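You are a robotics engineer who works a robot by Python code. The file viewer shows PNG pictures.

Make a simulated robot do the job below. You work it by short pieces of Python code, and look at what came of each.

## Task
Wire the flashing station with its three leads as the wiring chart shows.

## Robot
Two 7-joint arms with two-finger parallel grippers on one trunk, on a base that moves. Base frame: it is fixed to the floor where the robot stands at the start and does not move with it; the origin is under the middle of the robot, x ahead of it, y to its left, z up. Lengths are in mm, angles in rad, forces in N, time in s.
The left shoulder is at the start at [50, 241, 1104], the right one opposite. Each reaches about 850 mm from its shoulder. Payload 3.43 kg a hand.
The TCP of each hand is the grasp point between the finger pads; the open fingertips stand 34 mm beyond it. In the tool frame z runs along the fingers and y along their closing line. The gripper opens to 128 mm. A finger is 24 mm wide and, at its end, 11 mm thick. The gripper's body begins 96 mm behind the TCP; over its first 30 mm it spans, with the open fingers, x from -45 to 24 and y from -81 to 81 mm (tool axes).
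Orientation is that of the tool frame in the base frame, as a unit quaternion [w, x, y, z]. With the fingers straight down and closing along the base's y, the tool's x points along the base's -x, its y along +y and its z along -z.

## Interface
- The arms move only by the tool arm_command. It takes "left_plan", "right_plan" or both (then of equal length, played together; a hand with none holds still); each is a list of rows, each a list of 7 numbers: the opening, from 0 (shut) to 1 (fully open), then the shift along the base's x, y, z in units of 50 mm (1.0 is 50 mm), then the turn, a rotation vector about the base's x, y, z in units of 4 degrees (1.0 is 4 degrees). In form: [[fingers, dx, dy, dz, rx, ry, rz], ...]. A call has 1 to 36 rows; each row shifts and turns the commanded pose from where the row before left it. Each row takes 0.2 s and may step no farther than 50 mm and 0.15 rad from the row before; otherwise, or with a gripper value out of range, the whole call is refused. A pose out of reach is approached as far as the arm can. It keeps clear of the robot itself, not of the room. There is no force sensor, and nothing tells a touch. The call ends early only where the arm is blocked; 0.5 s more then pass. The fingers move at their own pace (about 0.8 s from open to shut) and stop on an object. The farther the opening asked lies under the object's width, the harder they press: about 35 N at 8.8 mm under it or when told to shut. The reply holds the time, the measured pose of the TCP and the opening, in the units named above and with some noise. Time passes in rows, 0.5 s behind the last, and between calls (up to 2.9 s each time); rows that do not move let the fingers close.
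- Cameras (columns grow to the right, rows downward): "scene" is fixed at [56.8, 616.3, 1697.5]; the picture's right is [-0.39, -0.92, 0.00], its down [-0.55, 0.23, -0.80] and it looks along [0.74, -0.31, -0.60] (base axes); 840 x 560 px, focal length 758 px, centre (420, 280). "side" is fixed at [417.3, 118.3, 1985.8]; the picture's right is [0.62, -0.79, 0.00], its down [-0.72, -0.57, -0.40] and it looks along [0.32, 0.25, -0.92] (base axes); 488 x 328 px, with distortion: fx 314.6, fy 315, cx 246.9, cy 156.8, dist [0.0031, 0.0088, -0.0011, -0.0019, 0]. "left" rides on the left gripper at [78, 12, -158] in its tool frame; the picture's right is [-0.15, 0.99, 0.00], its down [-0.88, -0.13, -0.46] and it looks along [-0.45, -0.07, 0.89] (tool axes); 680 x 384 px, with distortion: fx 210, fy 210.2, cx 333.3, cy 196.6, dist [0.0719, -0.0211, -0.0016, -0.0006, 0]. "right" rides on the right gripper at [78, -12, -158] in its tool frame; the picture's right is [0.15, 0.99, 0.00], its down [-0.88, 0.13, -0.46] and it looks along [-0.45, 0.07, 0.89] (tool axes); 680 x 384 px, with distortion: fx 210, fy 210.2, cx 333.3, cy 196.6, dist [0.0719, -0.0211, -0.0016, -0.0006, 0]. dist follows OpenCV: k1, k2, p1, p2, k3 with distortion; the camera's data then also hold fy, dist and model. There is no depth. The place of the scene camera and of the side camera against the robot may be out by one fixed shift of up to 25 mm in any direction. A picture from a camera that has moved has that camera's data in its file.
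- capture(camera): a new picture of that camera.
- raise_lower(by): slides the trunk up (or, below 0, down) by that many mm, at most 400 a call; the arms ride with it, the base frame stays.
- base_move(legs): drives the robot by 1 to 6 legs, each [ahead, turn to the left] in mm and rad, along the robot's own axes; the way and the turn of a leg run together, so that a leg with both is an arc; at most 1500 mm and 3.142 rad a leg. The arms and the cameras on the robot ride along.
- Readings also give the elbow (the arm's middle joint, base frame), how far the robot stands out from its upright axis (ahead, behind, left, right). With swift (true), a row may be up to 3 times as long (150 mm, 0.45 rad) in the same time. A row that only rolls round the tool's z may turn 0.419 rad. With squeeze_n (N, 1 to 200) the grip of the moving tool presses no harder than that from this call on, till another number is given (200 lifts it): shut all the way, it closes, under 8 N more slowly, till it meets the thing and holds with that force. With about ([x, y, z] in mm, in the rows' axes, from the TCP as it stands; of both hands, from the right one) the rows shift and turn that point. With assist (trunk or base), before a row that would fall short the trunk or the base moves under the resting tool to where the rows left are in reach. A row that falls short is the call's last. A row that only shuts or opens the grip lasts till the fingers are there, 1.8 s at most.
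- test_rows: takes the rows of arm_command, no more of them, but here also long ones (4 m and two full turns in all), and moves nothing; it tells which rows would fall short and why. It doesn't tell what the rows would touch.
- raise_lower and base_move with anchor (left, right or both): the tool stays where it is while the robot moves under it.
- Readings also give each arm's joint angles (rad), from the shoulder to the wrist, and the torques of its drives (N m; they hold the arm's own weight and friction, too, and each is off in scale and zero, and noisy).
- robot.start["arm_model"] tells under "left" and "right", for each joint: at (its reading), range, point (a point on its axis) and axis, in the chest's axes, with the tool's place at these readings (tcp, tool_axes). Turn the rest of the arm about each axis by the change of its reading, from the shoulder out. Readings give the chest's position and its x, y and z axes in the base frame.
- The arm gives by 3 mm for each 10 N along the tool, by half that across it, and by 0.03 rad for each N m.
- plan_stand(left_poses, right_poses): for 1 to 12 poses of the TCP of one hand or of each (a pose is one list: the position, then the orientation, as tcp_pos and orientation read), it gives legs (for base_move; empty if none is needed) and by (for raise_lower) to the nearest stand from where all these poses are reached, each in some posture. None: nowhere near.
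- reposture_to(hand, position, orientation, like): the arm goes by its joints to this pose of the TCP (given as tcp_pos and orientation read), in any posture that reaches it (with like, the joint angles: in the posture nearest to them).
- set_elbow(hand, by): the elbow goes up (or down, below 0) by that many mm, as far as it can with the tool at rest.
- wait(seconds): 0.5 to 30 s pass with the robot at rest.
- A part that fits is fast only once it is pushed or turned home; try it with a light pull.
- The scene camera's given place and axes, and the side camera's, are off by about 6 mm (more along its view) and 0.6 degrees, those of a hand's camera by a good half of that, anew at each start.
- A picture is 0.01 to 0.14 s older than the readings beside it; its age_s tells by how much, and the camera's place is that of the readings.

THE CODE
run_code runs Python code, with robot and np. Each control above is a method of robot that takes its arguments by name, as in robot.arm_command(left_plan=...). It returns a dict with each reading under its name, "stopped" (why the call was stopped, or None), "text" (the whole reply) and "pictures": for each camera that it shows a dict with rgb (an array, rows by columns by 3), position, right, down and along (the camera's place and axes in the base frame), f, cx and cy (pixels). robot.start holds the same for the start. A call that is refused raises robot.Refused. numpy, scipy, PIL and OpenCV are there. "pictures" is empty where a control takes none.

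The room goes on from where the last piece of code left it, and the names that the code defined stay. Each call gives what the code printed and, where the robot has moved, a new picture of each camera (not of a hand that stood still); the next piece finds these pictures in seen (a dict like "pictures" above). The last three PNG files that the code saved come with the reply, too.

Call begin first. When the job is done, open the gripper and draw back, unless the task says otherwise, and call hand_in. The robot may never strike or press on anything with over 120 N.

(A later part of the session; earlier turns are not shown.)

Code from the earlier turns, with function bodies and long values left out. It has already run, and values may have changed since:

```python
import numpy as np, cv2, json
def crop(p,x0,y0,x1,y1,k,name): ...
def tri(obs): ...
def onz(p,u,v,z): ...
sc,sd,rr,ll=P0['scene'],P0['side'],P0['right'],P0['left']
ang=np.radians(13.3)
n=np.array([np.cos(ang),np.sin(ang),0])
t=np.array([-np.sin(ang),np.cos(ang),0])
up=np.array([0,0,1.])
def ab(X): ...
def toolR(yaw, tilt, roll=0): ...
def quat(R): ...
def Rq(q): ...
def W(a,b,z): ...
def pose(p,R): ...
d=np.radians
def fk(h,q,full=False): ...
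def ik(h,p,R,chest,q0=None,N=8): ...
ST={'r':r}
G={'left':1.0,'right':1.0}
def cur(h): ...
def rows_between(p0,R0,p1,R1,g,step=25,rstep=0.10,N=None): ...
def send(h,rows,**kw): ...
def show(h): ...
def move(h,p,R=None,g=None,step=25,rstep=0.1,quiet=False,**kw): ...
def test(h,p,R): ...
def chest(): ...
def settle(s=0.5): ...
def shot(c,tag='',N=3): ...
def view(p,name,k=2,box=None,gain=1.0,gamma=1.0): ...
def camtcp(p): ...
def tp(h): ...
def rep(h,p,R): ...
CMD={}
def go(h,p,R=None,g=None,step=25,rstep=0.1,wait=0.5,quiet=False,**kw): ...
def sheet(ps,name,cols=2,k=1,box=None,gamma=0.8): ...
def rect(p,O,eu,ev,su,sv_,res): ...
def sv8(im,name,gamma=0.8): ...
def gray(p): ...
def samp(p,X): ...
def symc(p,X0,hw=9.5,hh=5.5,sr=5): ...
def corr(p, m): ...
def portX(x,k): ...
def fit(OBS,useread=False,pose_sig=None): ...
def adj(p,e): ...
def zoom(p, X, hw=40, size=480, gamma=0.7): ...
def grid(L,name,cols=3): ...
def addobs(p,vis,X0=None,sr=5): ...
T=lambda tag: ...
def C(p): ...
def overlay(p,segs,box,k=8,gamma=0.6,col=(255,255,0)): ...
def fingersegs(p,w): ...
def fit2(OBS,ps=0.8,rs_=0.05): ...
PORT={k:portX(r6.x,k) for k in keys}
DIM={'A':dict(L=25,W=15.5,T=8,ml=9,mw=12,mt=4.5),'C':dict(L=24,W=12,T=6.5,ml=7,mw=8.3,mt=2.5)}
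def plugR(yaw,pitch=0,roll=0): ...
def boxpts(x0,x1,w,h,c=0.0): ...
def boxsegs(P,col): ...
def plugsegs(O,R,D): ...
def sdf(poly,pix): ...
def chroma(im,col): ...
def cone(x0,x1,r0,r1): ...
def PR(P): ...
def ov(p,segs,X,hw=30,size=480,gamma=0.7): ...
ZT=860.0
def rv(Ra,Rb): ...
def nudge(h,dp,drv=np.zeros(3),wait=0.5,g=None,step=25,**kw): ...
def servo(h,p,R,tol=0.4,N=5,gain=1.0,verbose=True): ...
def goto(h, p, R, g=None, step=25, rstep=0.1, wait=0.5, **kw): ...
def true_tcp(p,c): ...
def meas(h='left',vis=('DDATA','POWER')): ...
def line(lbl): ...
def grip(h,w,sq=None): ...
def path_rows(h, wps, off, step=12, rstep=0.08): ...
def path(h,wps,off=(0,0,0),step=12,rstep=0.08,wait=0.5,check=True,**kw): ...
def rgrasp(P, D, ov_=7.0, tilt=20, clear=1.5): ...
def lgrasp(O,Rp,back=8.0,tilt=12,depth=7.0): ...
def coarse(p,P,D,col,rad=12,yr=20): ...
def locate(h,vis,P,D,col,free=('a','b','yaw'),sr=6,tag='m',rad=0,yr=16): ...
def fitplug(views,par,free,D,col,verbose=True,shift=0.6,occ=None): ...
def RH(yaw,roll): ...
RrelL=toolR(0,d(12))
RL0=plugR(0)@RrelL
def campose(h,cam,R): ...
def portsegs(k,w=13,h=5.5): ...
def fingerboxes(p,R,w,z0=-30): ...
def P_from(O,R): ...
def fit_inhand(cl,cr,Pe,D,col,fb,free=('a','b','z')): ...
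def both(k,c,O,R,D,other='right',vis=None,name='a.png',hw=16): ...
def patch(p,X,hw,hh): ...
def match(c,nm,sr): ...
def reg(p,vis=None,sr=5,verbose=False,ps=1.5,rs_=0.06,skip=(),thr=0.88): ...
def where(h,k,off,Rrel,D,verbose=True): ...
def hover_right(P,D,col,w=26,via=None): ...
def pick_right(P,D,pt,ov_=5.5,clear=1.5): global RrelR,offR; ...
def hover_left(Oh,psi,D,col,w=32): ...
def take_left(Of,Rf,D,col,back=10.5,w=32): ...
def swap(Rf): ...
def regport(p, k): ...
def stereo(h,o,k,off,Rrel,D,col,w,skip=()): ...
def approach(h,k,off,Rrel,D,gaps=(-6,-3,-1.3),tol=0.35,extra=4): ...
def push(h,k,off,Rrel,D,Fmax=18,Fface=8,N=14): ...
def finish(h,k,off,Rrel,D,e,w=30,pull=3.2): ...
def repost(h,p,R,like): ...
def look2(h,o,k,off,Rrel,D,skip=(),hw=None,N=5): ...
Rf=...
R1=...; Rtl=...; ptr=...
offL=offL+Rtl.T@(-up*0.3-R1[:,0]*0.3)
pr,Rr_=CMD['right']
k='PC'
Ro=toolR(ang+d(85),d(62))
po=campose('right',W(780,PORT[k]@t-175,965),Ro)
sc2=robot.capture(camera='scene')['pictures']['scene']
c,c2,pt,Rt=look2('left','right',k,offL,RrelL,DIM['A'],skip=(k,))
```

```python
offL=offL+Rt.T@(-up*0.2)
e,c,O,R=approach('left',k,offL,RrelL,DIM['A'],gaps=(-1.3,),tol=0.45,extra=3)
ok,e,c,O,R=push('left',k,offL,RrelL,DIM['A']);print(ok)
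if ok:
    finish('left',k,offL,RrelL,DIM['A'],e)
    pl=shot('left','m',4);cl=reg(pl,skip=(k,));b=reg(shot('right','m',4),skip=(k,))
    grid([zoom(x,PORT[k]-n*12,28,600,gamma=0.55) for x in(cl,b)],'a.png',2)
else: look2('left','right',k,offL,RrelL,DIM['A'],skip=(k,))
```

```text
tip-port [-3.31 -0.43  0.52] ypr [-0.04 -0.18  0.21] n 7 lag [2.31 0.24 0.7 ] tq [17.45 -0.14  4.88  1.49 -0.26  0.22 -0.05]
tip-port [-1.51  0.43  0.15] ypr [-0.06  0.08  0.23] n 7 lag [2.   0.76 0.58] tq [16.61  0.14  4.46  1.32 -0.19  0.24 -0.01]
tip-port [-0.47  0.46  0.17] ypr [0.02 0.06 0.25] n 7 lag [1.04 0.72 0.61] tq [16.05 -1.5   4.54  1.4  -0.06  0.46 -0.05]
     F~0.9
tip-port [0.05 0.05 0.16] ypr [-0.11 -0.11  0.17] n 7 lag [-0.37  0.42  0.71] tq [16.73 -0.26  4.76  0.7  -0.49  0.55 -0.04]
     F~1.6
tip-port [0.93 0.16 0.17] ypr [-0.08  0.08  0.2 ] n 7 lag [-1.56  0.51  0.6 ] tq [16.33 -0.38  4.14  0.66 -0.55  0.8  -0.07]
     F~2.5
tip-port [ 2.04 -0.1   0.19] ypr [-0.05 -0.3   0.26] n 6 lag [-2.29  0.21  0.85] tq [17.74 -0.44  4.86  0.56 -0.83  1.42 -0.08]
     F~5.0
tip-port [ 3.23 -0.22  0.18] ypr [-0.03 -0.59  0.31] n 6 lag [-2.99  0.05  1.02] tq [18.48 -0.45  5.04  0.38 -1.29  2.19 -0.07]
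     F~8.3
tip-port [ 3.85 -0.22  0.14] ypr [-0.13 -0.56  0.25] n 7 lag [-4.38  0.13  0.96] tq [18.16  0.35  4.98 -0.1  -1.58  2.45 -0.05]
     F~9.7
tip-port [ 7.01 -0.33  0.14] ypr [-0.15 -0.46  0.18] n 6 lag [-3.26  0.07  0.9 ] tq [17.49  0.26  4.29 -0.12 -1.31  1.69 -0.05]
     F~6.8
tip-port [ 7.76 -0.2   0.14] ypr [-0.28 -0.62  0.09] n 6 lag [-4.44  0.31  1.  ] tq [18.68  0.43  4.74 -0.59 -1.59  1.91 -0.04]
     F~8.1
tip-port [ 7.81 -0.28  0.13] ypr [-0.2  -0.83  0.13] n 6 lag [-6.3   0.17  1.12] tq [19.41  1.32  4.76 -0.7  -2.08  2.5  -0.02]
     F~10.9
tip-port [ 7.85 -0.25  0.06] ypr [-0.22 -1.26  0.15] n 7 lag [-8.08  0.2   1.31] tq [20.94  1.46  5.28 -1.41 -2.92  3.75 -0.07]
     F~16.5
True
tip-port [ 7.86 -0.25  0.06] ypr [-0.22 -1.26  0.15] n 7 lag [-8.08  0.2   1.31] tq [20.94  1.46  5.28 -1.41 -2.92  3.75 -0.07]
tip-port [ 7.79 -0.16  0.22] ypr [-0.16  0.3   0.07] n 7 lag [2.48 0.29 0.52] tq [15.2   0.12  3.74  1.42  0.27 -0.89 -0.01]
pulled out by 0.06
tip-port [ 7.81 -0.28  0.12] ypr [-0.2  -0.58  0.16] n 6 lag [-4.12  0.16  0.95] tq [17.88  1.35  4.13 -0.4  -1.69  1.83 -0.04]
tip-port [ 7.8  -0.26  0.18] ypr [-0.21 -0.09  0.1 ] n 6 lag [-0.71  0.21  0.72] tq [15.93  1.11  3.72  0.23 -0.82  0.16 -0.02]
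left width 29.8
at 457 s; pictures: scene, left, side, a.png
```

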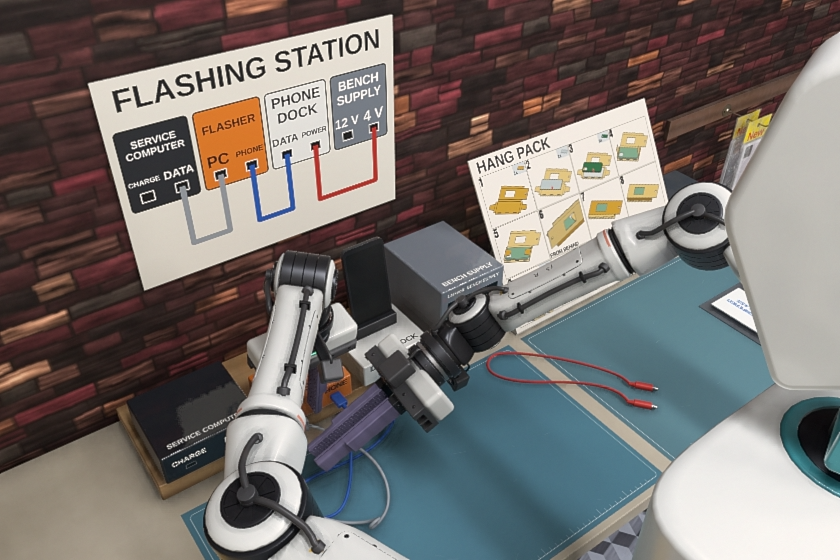

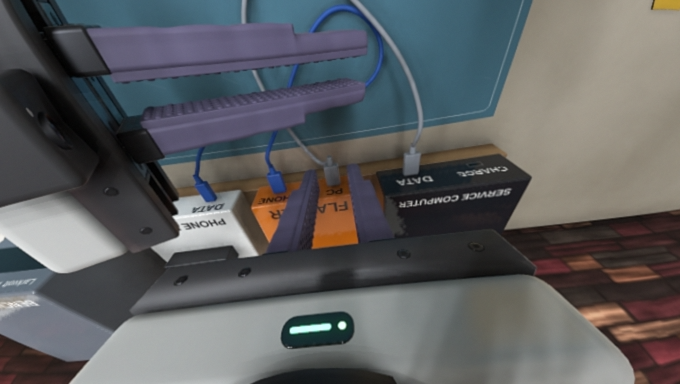

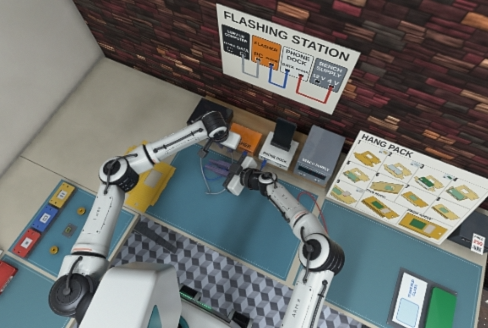

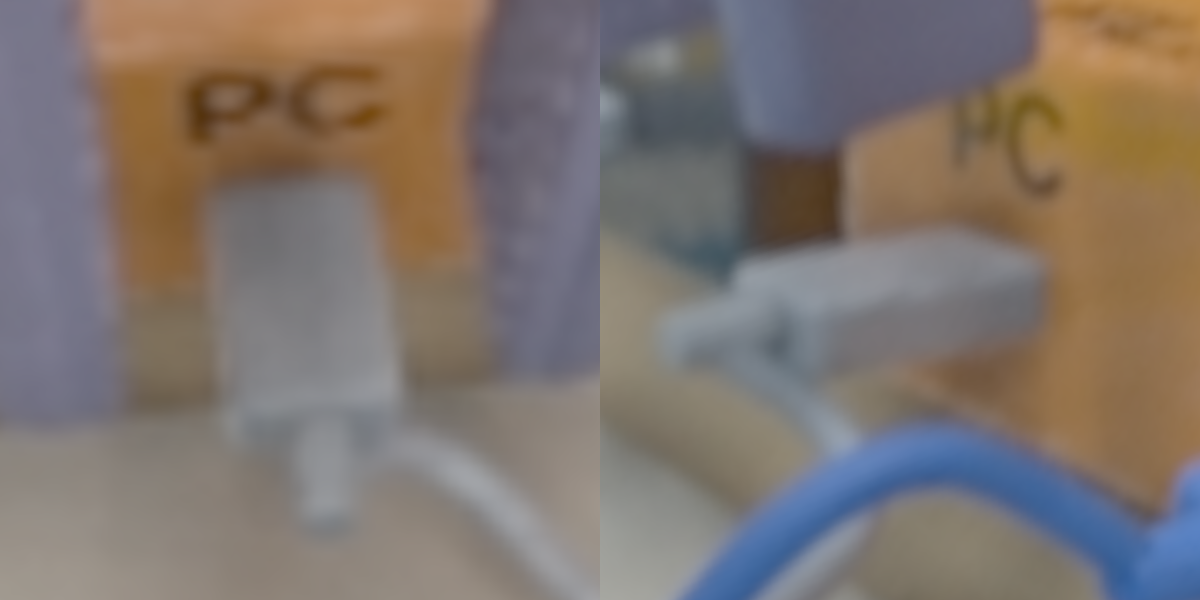

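```python
pr,Rr_=CMD['right']
path('right',[(pr-t*100+up*35-n*30,Ro),(W(720,60,1010),toolR(ang+d(65),d(55))),(W(700,-20,1020),toolR(ang+d(45),d(45)))],step=20,rstep=0.1)
path('right',[(W(690,-110,1040),toolR(ang+d(10),d(20)))],step=20,rstep=0.1)
path('left',[(W(830,300,1010),toolR(ang+d(-15),d(12))),(W(700,370,1040),toolR(ang+d(-60),d(12)))],step=25,rstep=0.1)
print('board',ab(tri([(sc,517,335),(sd,326,197)])[0]),ab(tri([(sc,468,160),(sd,361,130)])[0]))
ch=chest()
for nm,p_,R_ in [('pickF',W(668,-175,897),toolR(ang+d(-143),d(8))),('pickN',W(645,-145,897),toolR(ang+d(-143),d(8))),('mid',W(700,-110,1040),toolR(ang+d(-50),d(12))),('POWER',W(880,77,934),toolR(ang,d(8))),('4V',W(880,-67,934),toolR(ang,d(8)))]:
    for x in ik('right',p_,R_,ch,np.array([1.6,0.5,-1.7,1.4,-1.7,1.4,-1.5]),2)[:2]: print(nm,x[0],x[1],ab(x[2]))
```

```text
right read err [-3.25  0.28 -2.2 ] [ 0.05 -0.3  -0.21] w 13.4 q [ 2.29  0.95 -2.49  2.28  1.06 -0.41  0.84]
right read err [ 1.58 -2.    0.1 ] [-0.24 -0.26 -0.4 ] w 13.4 q [ 2.27  0.96 -2.18  2.15  1.59 -1.15  0.96]
left read err [1.28 1.95 0.5 ] [ 0.34 -0.14  0.31] w 29.8 q [ 1.46  1.01 -1.22  1.85  1.63 -1.64 -0.21]
board [ 860.56 -103.4   869.  ] [1008.43 -103.37 1129.9 ]
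pickF 0.5 [ 1.52  0.95 -1.74  1.79 -1.62  1.51  0.21] [ 487.58 -364.96 1191.65]
pickN 0.5 [ 1.52  0.92 -1.75  1.89 -1.62  1.51  0.34] [ 493.29 -360.06 1190.71]
mid 0.5 [ 2.04  0.76 -1.95  1.9  -1.46  1.51 -1.19] [ 506.67 -323.32 1306.57]
mid 0.5 [ 2.04  0.76 -1.94  1.9   1.69 -1.51  1.95] [ 506.68 -323.33 1306.53]
POWER 0.36 [ 1.51 -0.05 -1.57  0.6  -1.69  1.41 -2.48] [ 597.54  -89.77 1184.48]
POWER 0.36 [ 1.49 -0.05 -1.51  0.6   1.38 -1.43  0.66] [ 597.17  -89.65 1179.67]
4V 0.5 [ 1.39  0.35 -1.31  0.94  1.24 -1.51  0.57] [ 584.12 -212.2  1156.19]
4V 0.46 [ 1.57  0.36 -1.71  0.94 -1.57  1.34 -2.54] [ 587.3  -214.69 1200.24]
at 467 s; pictures: scene, right, left, side
```

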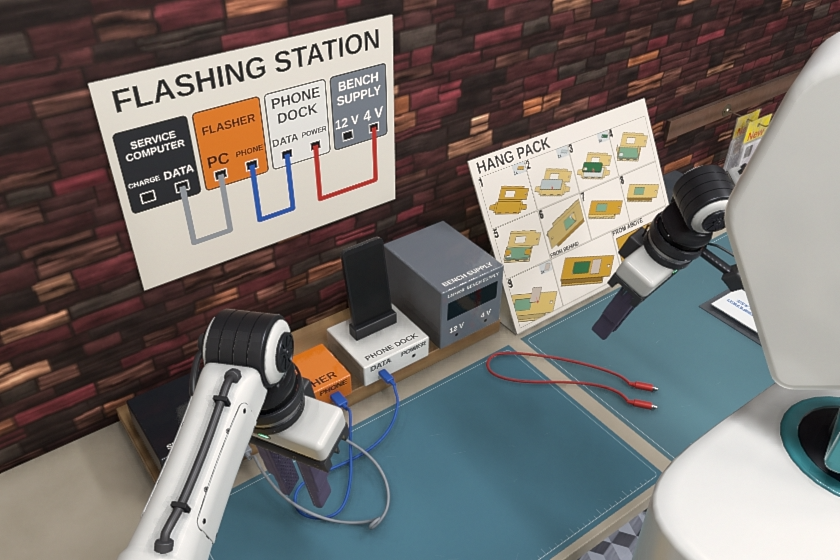

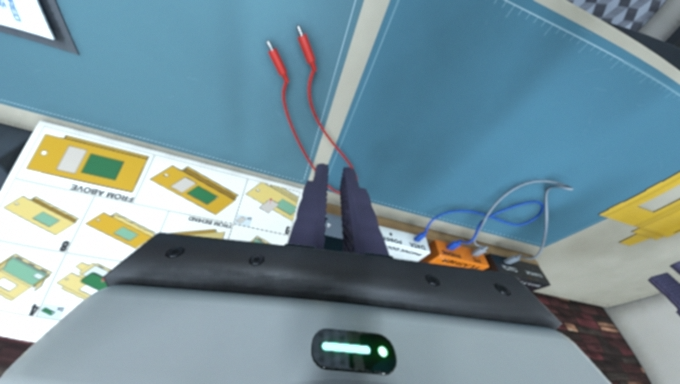

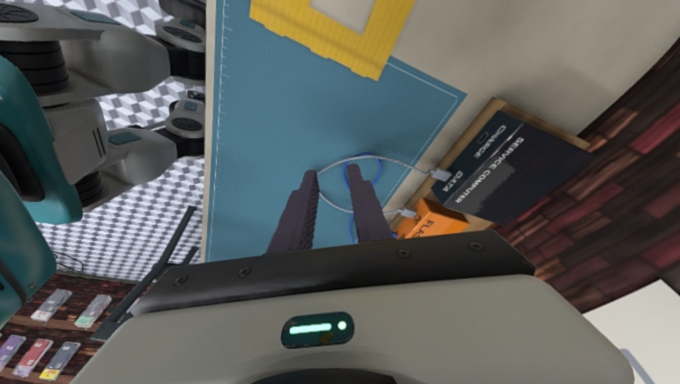

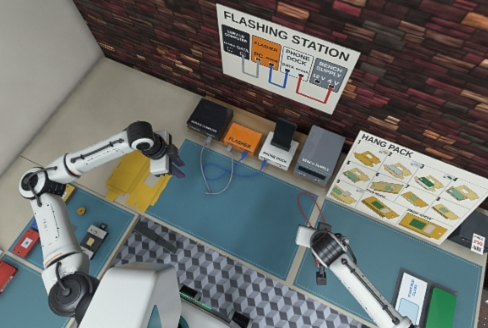

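```python
b0=reg(shot('right','red',4))
pR_=W(640,-120,1090);RR_=toolR(ang+d(-10),d(20))
path('right',[(pR_,RR_)],step=20,rstep=0.1)
try: repost('right',pR_,RR_,[2.2,0.9,-2.1,2.2,-1.5,1.3,-1.8])
except robot.Refused as e: print(e)
```

```text
right read err [-1.05 -3.4  -0.8 ] [-0.43 -0.41 -0.12] w 13.4 q [ 2.42  0.98 -2.1   2.28  1.69 -1.39  1.39]
like [ 2.2   1.03 -1.85  2.28 -1.5   1.51 -1.75]
right ab [ 639.77 -120.82 1091.2 ] w 13.4 q [ 2.15  1.04 -1.79  2.27 -1.51  1.54 -1.75] elb [ 439.25 -387.03 1296.6 ] t 474.1
at 474 s; pictures: scene, right, side
```

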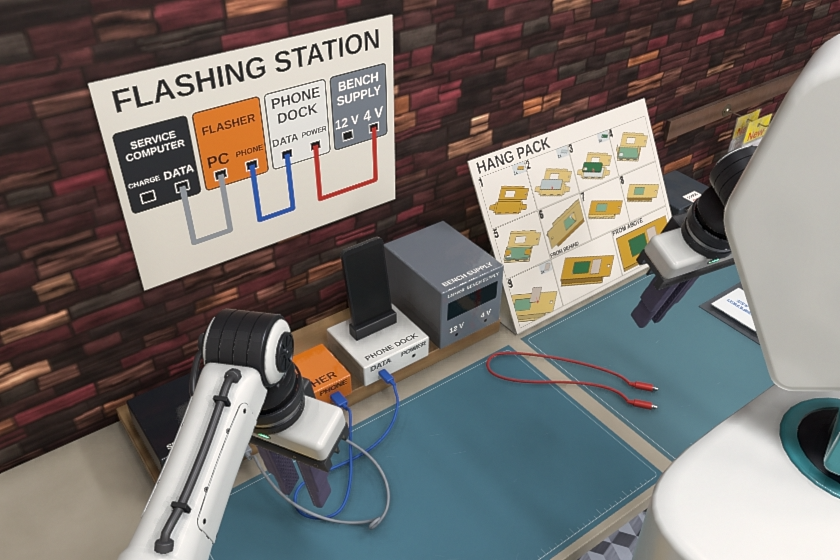

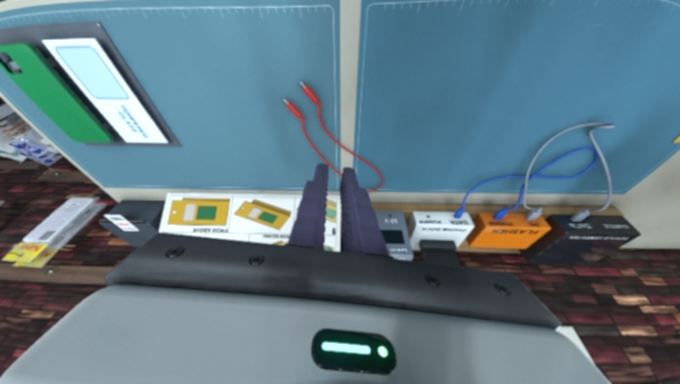

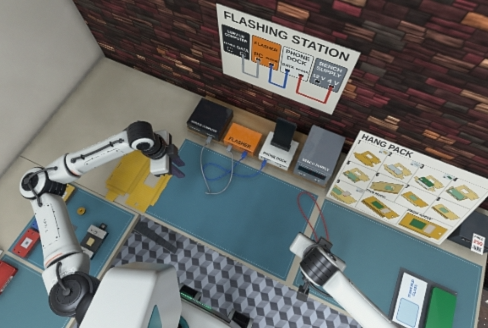

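```python
G['right']=60/128
rd=[]
for (a_,b_,z_,yaw,tilt) in [(705,-165,935,-20,25),(685,-200,930,-70,25),(645,-190,930,-143,12)]:
    path('right',[(W(a_,b_,z_),toolR(ang+d(yaw),d(tilt)))],step=20,rstep=0.1)
    p=shot('right','red',5);c=reg(p);rd.append(c);pt,Rt=true_tcp(p,c);print(c['nob'],ab(pt-CMD['right'][0]))
grid([zoom(p,W(660,-178,866),48) for p in rd],'a.png')
```

```text
right read err [-0.37  2.13  0.6 ] [-0.12  0.14 -0.14] w 59.6 q [ 1.77  1.02 -2.01  2.14 -2.08  1.27 -1.54]
7 [ 0.55  1.88 -0.26]
right read err [-0.8  -0.17  1.4 ] [ 0.18 -0.01  0.23] w 59.6 q [ 1.73  0.89 -1.96  1.99 -1.91  1.59 -0.79]
0 [ 0.51 -0.63 -1.5 ]
right read err [-0.61 -0.35 -0.7 ] [-0.02  0.17  0.03] w 59.6 q [ 1.67  0.99 -1.83  1.85 -1.52  1.6   0.21]
0 [ 0.49  0.3  -0.93]
at 483 s; pictures: scene, right, side, a.png
```

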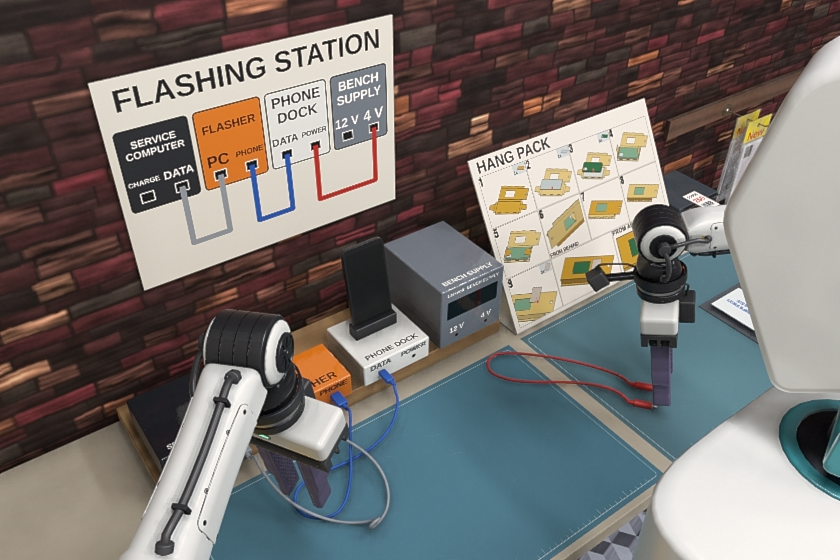

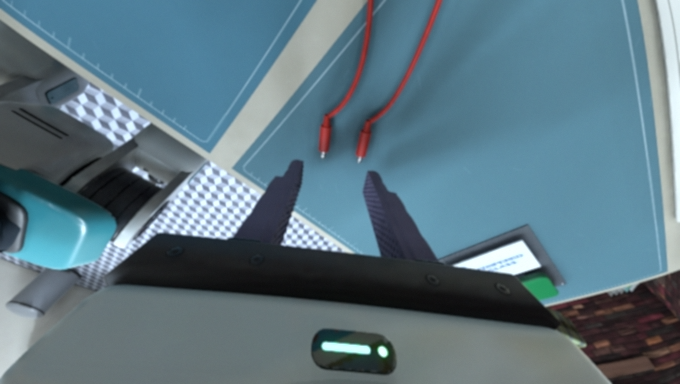

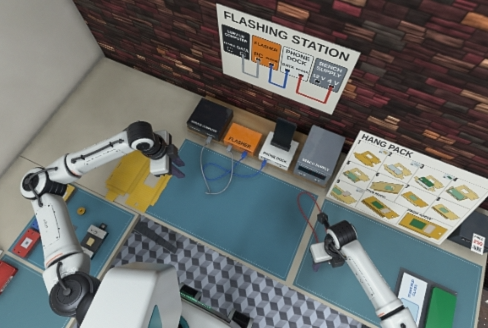

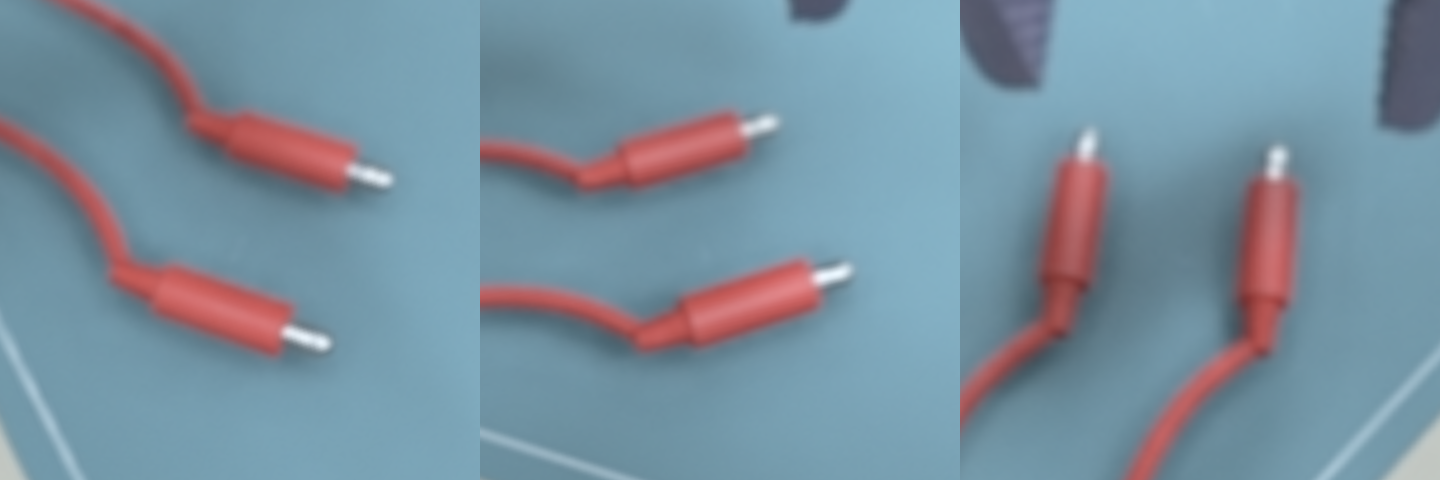

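```python
DIM['R']=dict(L=26,W=10.5,T=10.5,ml=9.5,mw=5.5,mt=5.5,round=1)
res={}
for nm,(u,v) in dict(F=(362,156),N=(323,152)).items():
    o=ab(onz(rd[2],u,v,ZT+5.3));P=coarse(rd[2],dict(a=o[0],b=o[1],z=ZT+5.3,yaw=-143,pitch=0,roll=0),DIM['R'],'red',4,16)
    res[nm]=fitplug(rd,P,['a','b','z','yaw','L','W'],DIM['R'],'red',shift=1.0)
sg=sum([plugsegs(*PR(P),D) for P,D in res.values()],[])
grid([ov(p,sg,W(660,-178,866),48) for p in rd],'a.png')
```

```text
{'a': 664.84, 'b': -206.86, 'z': 863.66, 'yaw': -141.7, 'L': 26.25, 'W': 10.75} rms 0.192 [-0.36 -0.69  0.92 -0.29  0.38  0.02]
{'a': 640.08, 'b': -175.97, 'z': 863.11, 'yaw': -141.76, 'L': 26.22, 'W': 10.82} rms 0.217 [-0.17 -0.54  0.97 -0.03  0.47 -0.34]
at 483 s; pictures: a.png
```

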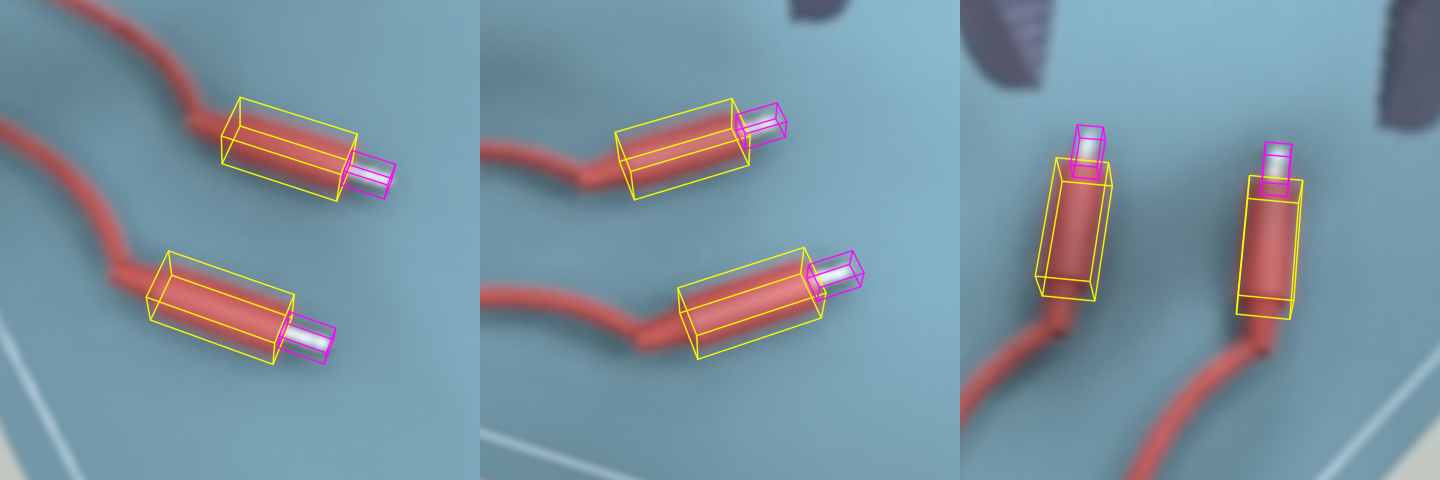

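```python
DIM['R'].update(L=26,W=10.7,T=10.7)
RrelRed=toolR(0,d(12))
def redgrasp(P,back=6.5,clear=-0.3):
    O,Rp=PR(P);R=Rp@RrelRed;zt=ZT+clear-(R@np.array([12,0,34.]))[2]
    p=O-Rp[:,0]*back-R@np.array([-12,0,34.]);p[2]=zt;return p,R
def pick_red(P,w=26,rad=0):
    p_,R_=redgrasp(P);G['right']=w/128
    path('right',[(p_+up*45,R_),(p_+up*18,R_)],step=12,rstep=0.1)
    p=shot('right','red',4);c=reg(p);pt,Rt=true_tcp(p,c);dz=CMD['right'][0][2]-pt[2];print('true-cmd',ab(pt-CMD['right'][0]),c['nob'])
    c=adj(c,np.r_[0,0,dz*0.6,0,0,0]);pt=pt+up*dz*0.6
    P=dict(P,z=ZT+5.35)
    if rad: P=coarse(c,P,DIM['R'],'red',rad,8)
    P,_=fitplug([c],P,['a','b','yaw'],DIM['R'],'red',shift=0.01)
    old=CMD['right'];CMD['right']=(pt,Rt);p_,R_=redgrasp(P);shiftc=pt-old[0]
    path('right',[(p_+up*8,R_),(p_,R_)],step=4)
    c1=C(shot('right','red',3));print(ST['r']['right_joint torques'])
    grip('right',0,15);grip('right',0,200)
    c2=C(shot('right','red',3));O,Rp=PR(P)
    grid([ov(c,plugsegs(O,Rp,DIM['R']),O-Rp[:,0]*10,30),zoom(c1,O-Rp[:,0]*10,30),zoom(c2,O-Rp[:,0]*10,30)],'a.png',3)
    return R_.T@(O-p_),P,shiftc
offRed,PFr,shiftc=pick_red(res['F'][0],rad=3);print(offRed)
```

```text
right read err [-2.41 -1.45 -0.65] [-0.21  0.02 -0.06] w 25.9 q [ 1.63  0.9  -1.84  1.68 -1.53  1.56  0.11]
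true-cmd [-1.77 -2.81 -0.66] 0
{'a': 665.24, 'b': -206.43, 'yaw': -142.76} rms 0.29 [0. 0.]
right read err [0.64 1.3  0.45] [-0.08  0.02 -0.19] w 25.9 q [ 1.6   0.87 -1.84  1.65 -1.55  1.52  0.13]
[12.89, 0.07, 8.72, 0.41, 0.02, 0.13, -0.1]
right width 9.5
right width 9.3
[-18.5    0.    34.71]
at 490 s; pictures: scene, right, side, a.png
```

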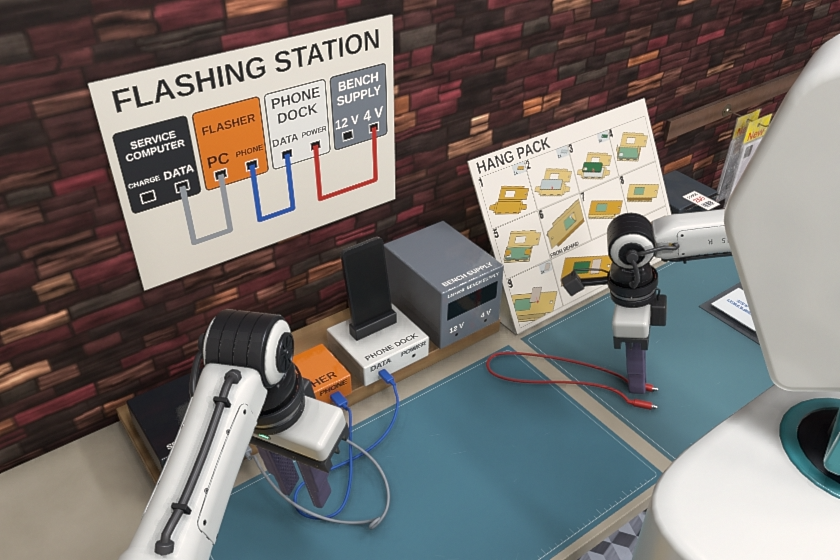

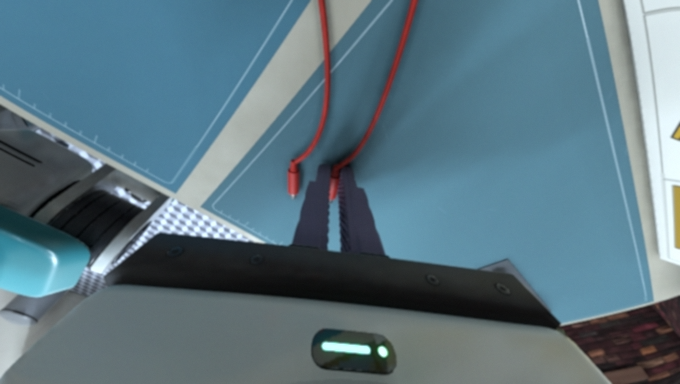

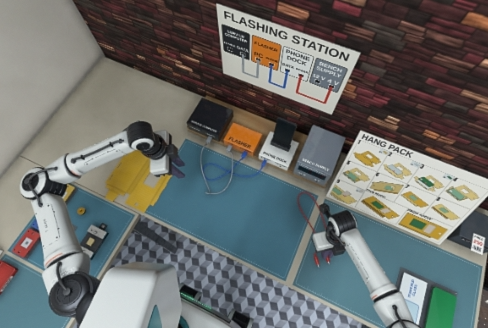

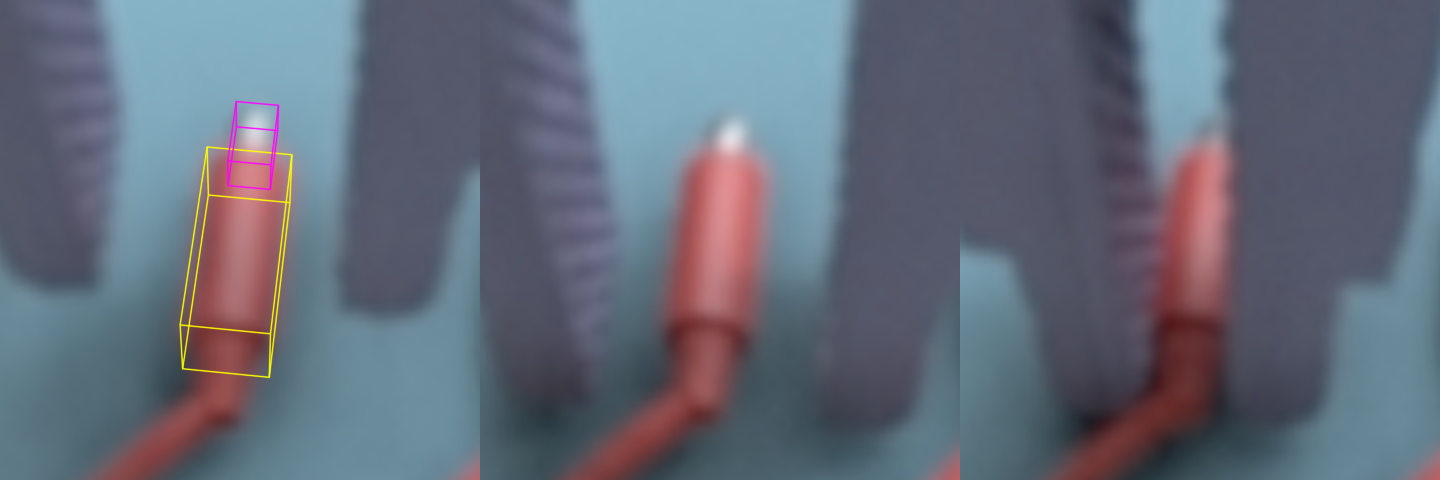

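```python
DIM['R'].update(W=10.2,T=10.2)
k='POWER'
def RRed(yaw): return plugR(d(yaw))@RrelRed
O0,_=PR(PFr)
path('right',[(O0+up*35,RRed(-142)),(W(740,-170,935),RRed(-100)),(W(785,-60,950),RRed(-50))],off=offRed,step=15,rstep=0.1)
path('right',[(W(780,50,950),RRed(-10)),(W(820,77,930),RRed(0)),(PORT[k]-n*38,RRed(0))],off=offRed,step=12,rstep=0.1)
G['left']=0.1
RoL=toolR(ang+d(-88),d(62));poL=campose('left',W(790,PORT[k]@t+165,962),RoL);print(ab(poL))
rows,end=path_rows('left',[(poL+t*110+up*50-n*30,RoL),(poL,RoL)],(0,0,0),15,0.1);print(len(rows),robot.test_rows(left_plan=rows)['text'])
```

```text
right read err [1.92 4.46 1.3 ] [ 0.09 -0.14 -0.23] w 9.7 q [ 1.71  0.48 -1.74  1.54 -1.64  1.54 -1.2 ]
right read err [0.52 1.96 1.16] [-0.08 -0.14 -0.26] w 9.7 q [ 1.58  0.15 -1.73  1.09 -1.67  1.32 -2.16]
[784.15  65.52 956.69]
23 every row is in reach
at 500 s; pictures: scene, right, side
```

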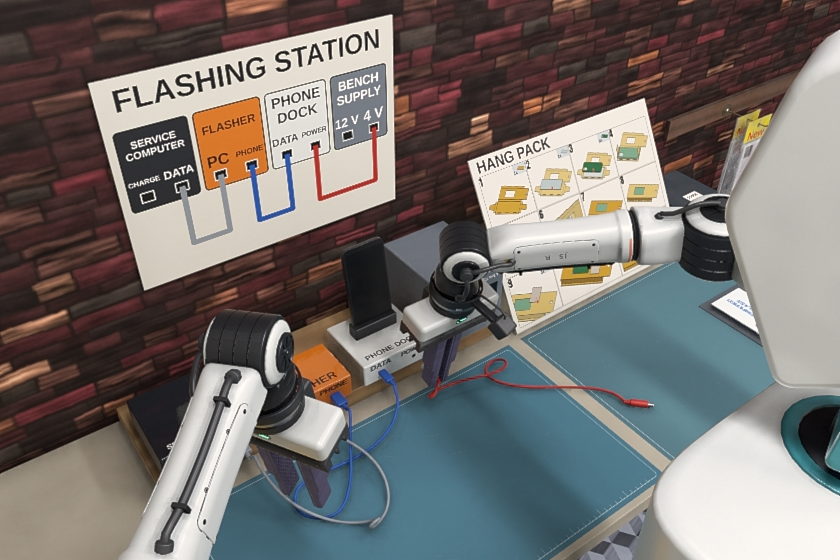

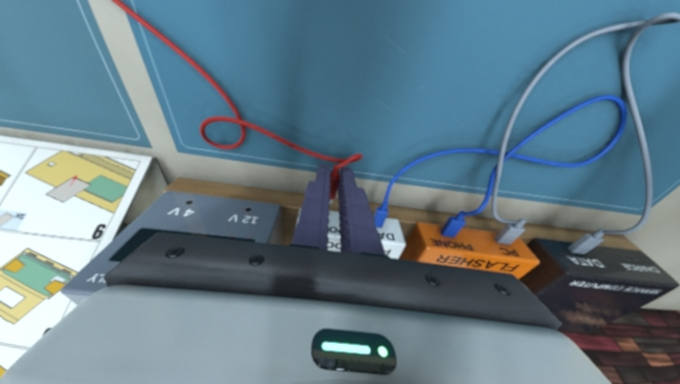

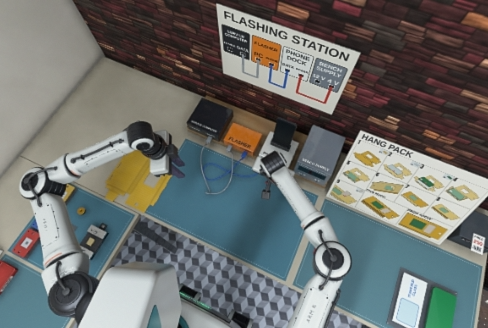

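```python
poL=campose('left',W(785,PORT[k]@t+190,960),RoL)
path('left',[(poL+t*110+up*50-n*30,RoL),(poL,RoL)],step=15,rstep=0.1)
c,c2,pt,Rt=look2('right','left',k,offRed,RrelRed,DIM['R'],hw=28)
```

```text
left read err [ 2.74  2.61 -2.19] [-0.01  0.18  0.14] w 12.7 q [ 1.    0.46 -1.08  1.3   1.95 -0.97 -1.12]
[('DDATA_0', 0.9, [0.04, 0.06]), ('DDATA_1', 0.95, [-0.02, -0.09]), ('POWER_0', 0.96, [-0.07, 0.12]), ('POWER_1', 0.91, [-0.15, 0.11]), ('POWER', 0.99, [0.18, -0.06]), ('12V', 0.98, [0.05, -0.16])] [-1.64  0.17 -0.05]
model tip-port [-27.07   3.05  -0.05] 5
px/mm 10.714285714285714
at 505 s; pictures: scene, left, side, a.png
```

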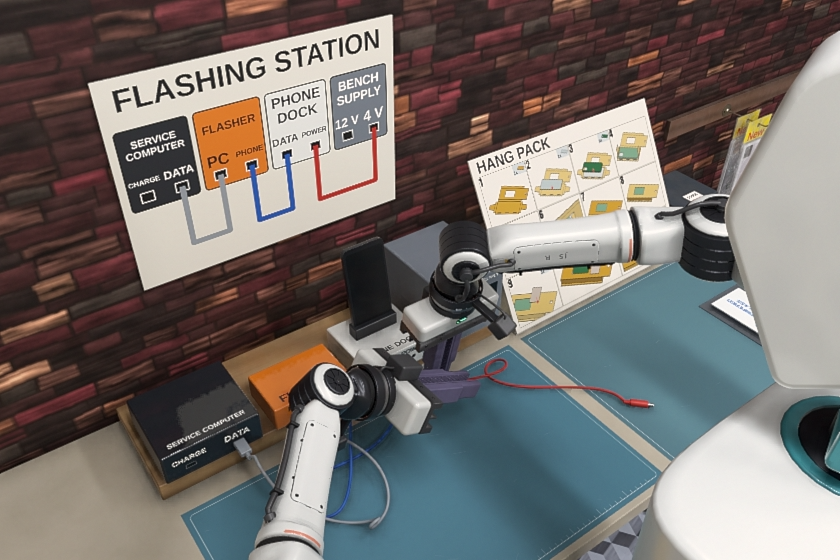

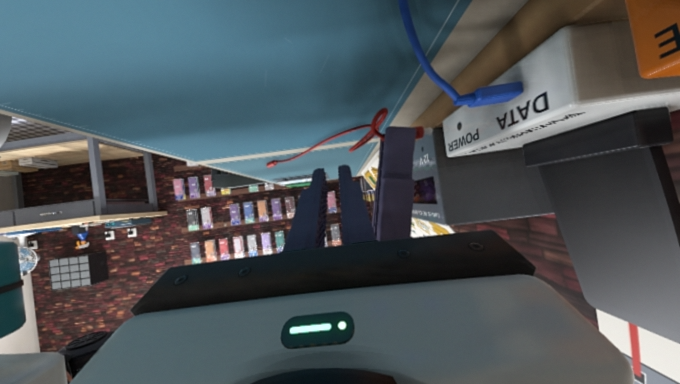

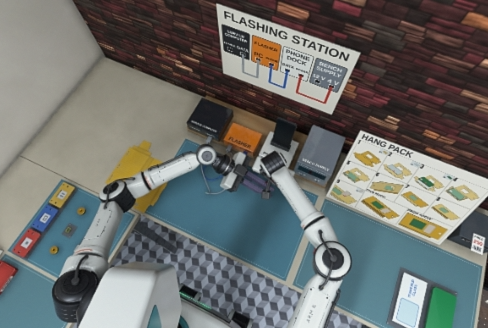

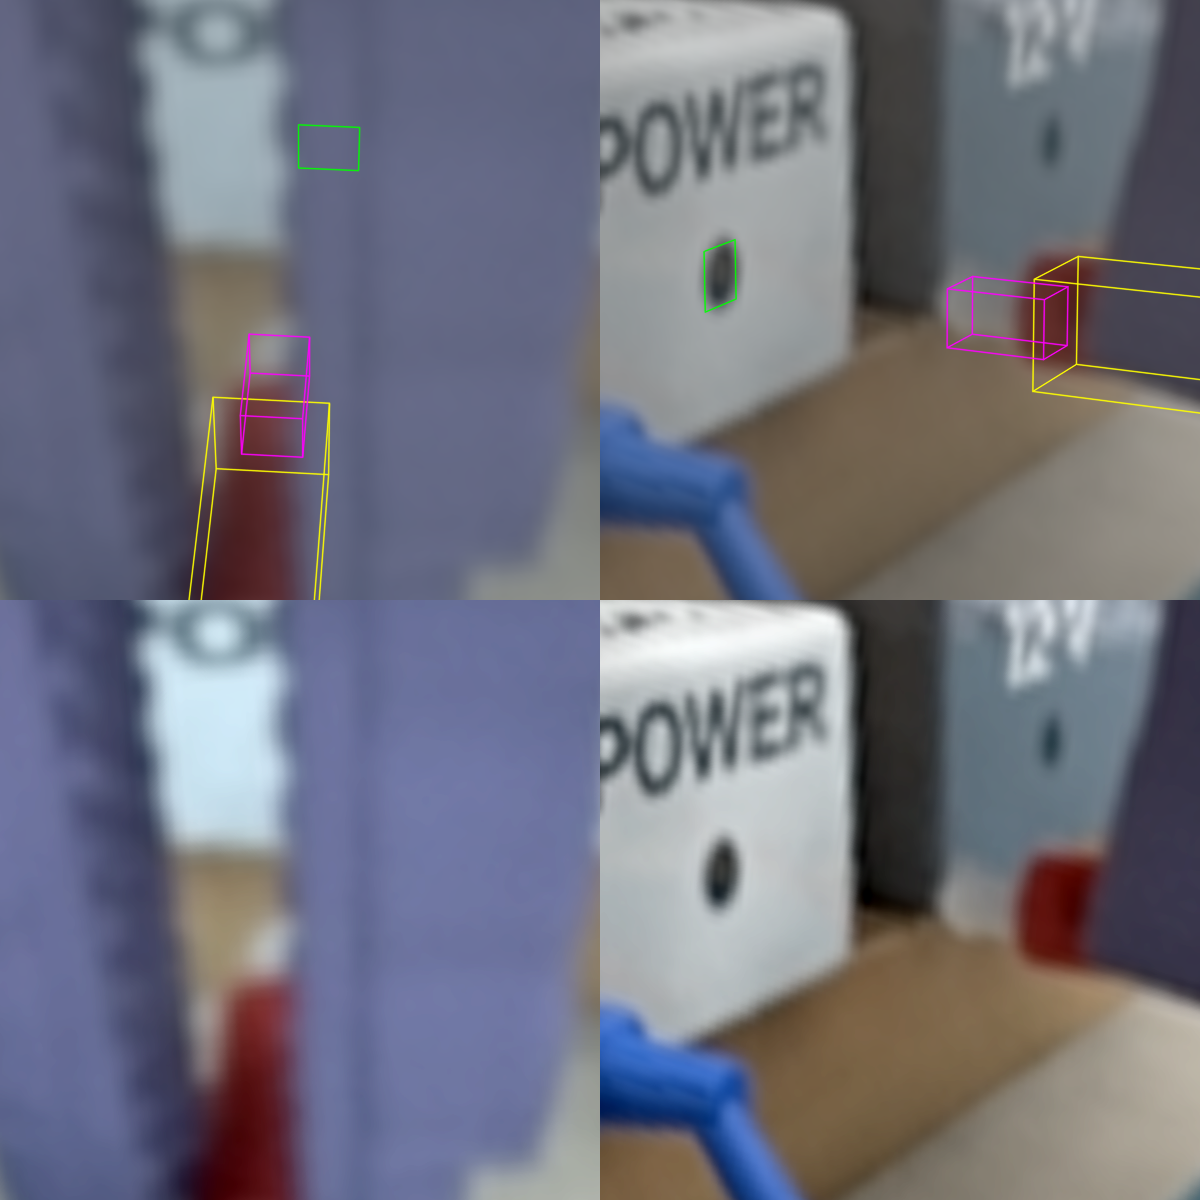

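```python
offRed=offRed+Rt.T@(up*1.3+n*1.2)
e,c,O,R=where('right',k,offRed,RrelRed,DIM['R'])
nudge('right',n*(-10-e[0])-t*e[1]-up*e[2],step=5)
c,c2,pt,Rt,Of,Rf=stereo('right','left',k,offRed,RrelRed,DIM['R'],'red',10)
```

```text
tip-port [-25.88   3.06   1.27] ypr [-0.32 -0.05 -0.08] n 5 lag [ 1.44  3.3  -0.  ] tq [16.35 -0.01  8.2  -0.45 -0.19 -0.19 -0.02]
[('DDATA_1', 0.96, [-0.01, -0.03]), ('POWER_0', 0.96, [-0.01, 0.14]), ('POWER_1', 0.93, [-0.11, 0.06]), ('POWER', 0.98, [0.18, -0.14])] [-1.79  0.45 -0.07]
model tip-port [-10.33  -0.55  -1.16] 6
{'a': 882.05, 'b': 76.05, 'z': 905.13} rms 0.286 [-0. -0.  0.  0.]
fit tip-port [-10.2   -0.95  -1.4 ] off [-20.01  -0.4   33.95] was [-19.94   0.    33.68]
at 507 s; pictures: scene, right, side, a.png
```

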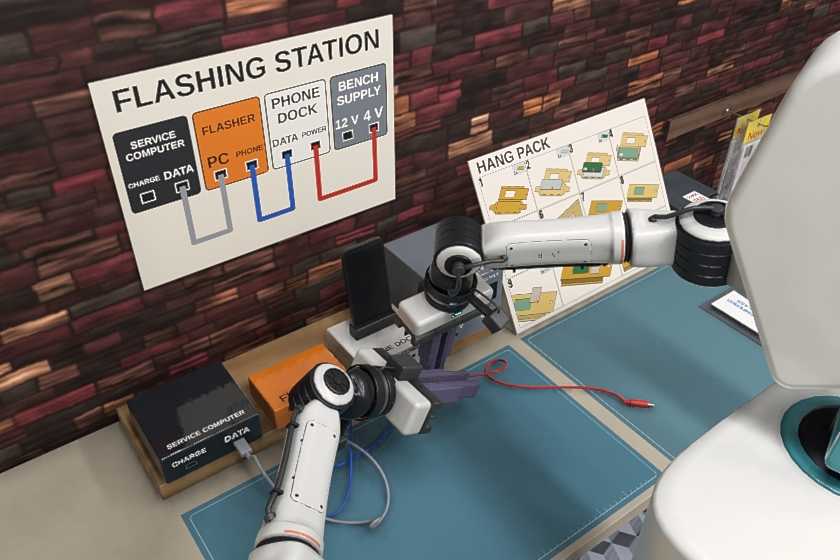

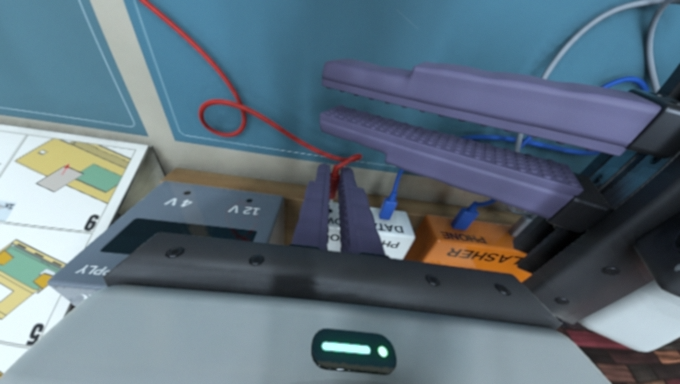

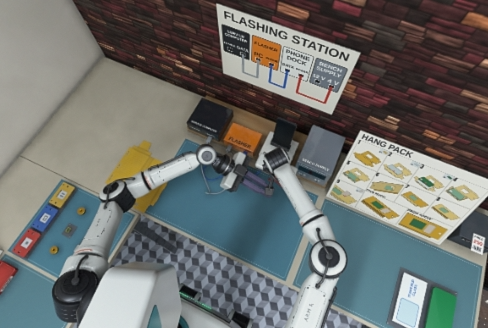

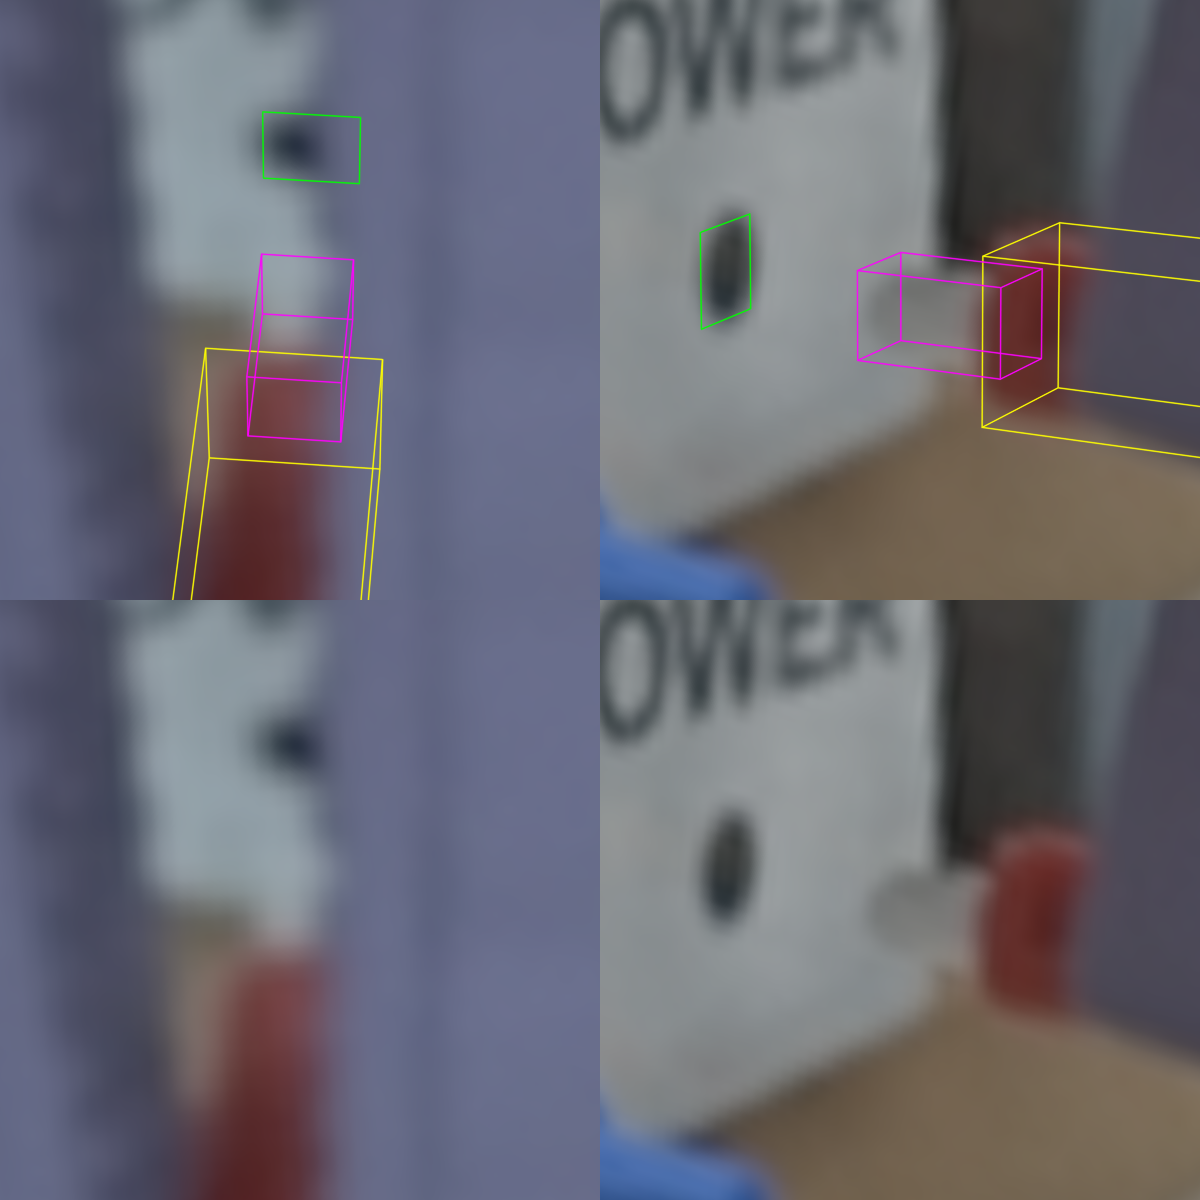

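```python
offRed=np.array([-20.0,-0.3,33.9])
e,c,O,R=approach('right',k,offRed,RrelRed,DIM['R'],gaps=(-6,-3,-1.5),tol=0.35,extra=4)
c,c2,pt,Rt=look2('right','left',k,offRed,RrelRed,DIM['R'],skip=(k,))
```

```text
tip-port [-10.22  -0.86  -1.36] ypr [-0.3  -0.   -0.07] n 6 lag [ 1.1   2.73 -1.19] tq [16.46 -0.66  7.8  -0.44 -0.25 -0.16 -0.01]
tip-port [-5.71 -0.56 -0.06] ypr [-0.3  -0.04 -0.06] n 6 lag [ 1.41  2.34 -0.96] tq [17.28  0.26  7.63 -0.04 -0.2  -0.15 -0.05]
tip-port [-3.39  0.68  0.03] ypr [-0.29 -0.08 -0.06] n 6 lag [ 1.04  3.12 -0.89] tq [16.79  0.08  7.27 -0.52 -0.18 -0.14 -0.04]
tip-port [-1.3   0.45  0.08] ypr [-0.32  0.03 -0.06] n 6 lag [ 1.19  3.45 -0.89] tq [17.16 -0.13  7.4  -0.1  -0.2  -0.1  -0.06]
tip-port [-1.22  0.3   0.14] ypr [-0.34  0.04 -0.07] n 6 lag [ 1.36  3.59 -0.78] tq [16.71  0.14  7.39 -0.67 -0.15 -0.14 -0.02]
[('DDATA_1', 0.95, [0.0, -0.04]), ('POWER_0', 0.94, [0.05, 0.05]), ('POWER_1', 0.91, [-0.06, 0.01])] [-1.84  0.58  0.04]
model tip-port [-1.22  0.3   0.14] 6
px/mm 21.428571428571427
at 511 s; pictures: scene, right, side, a.png
```

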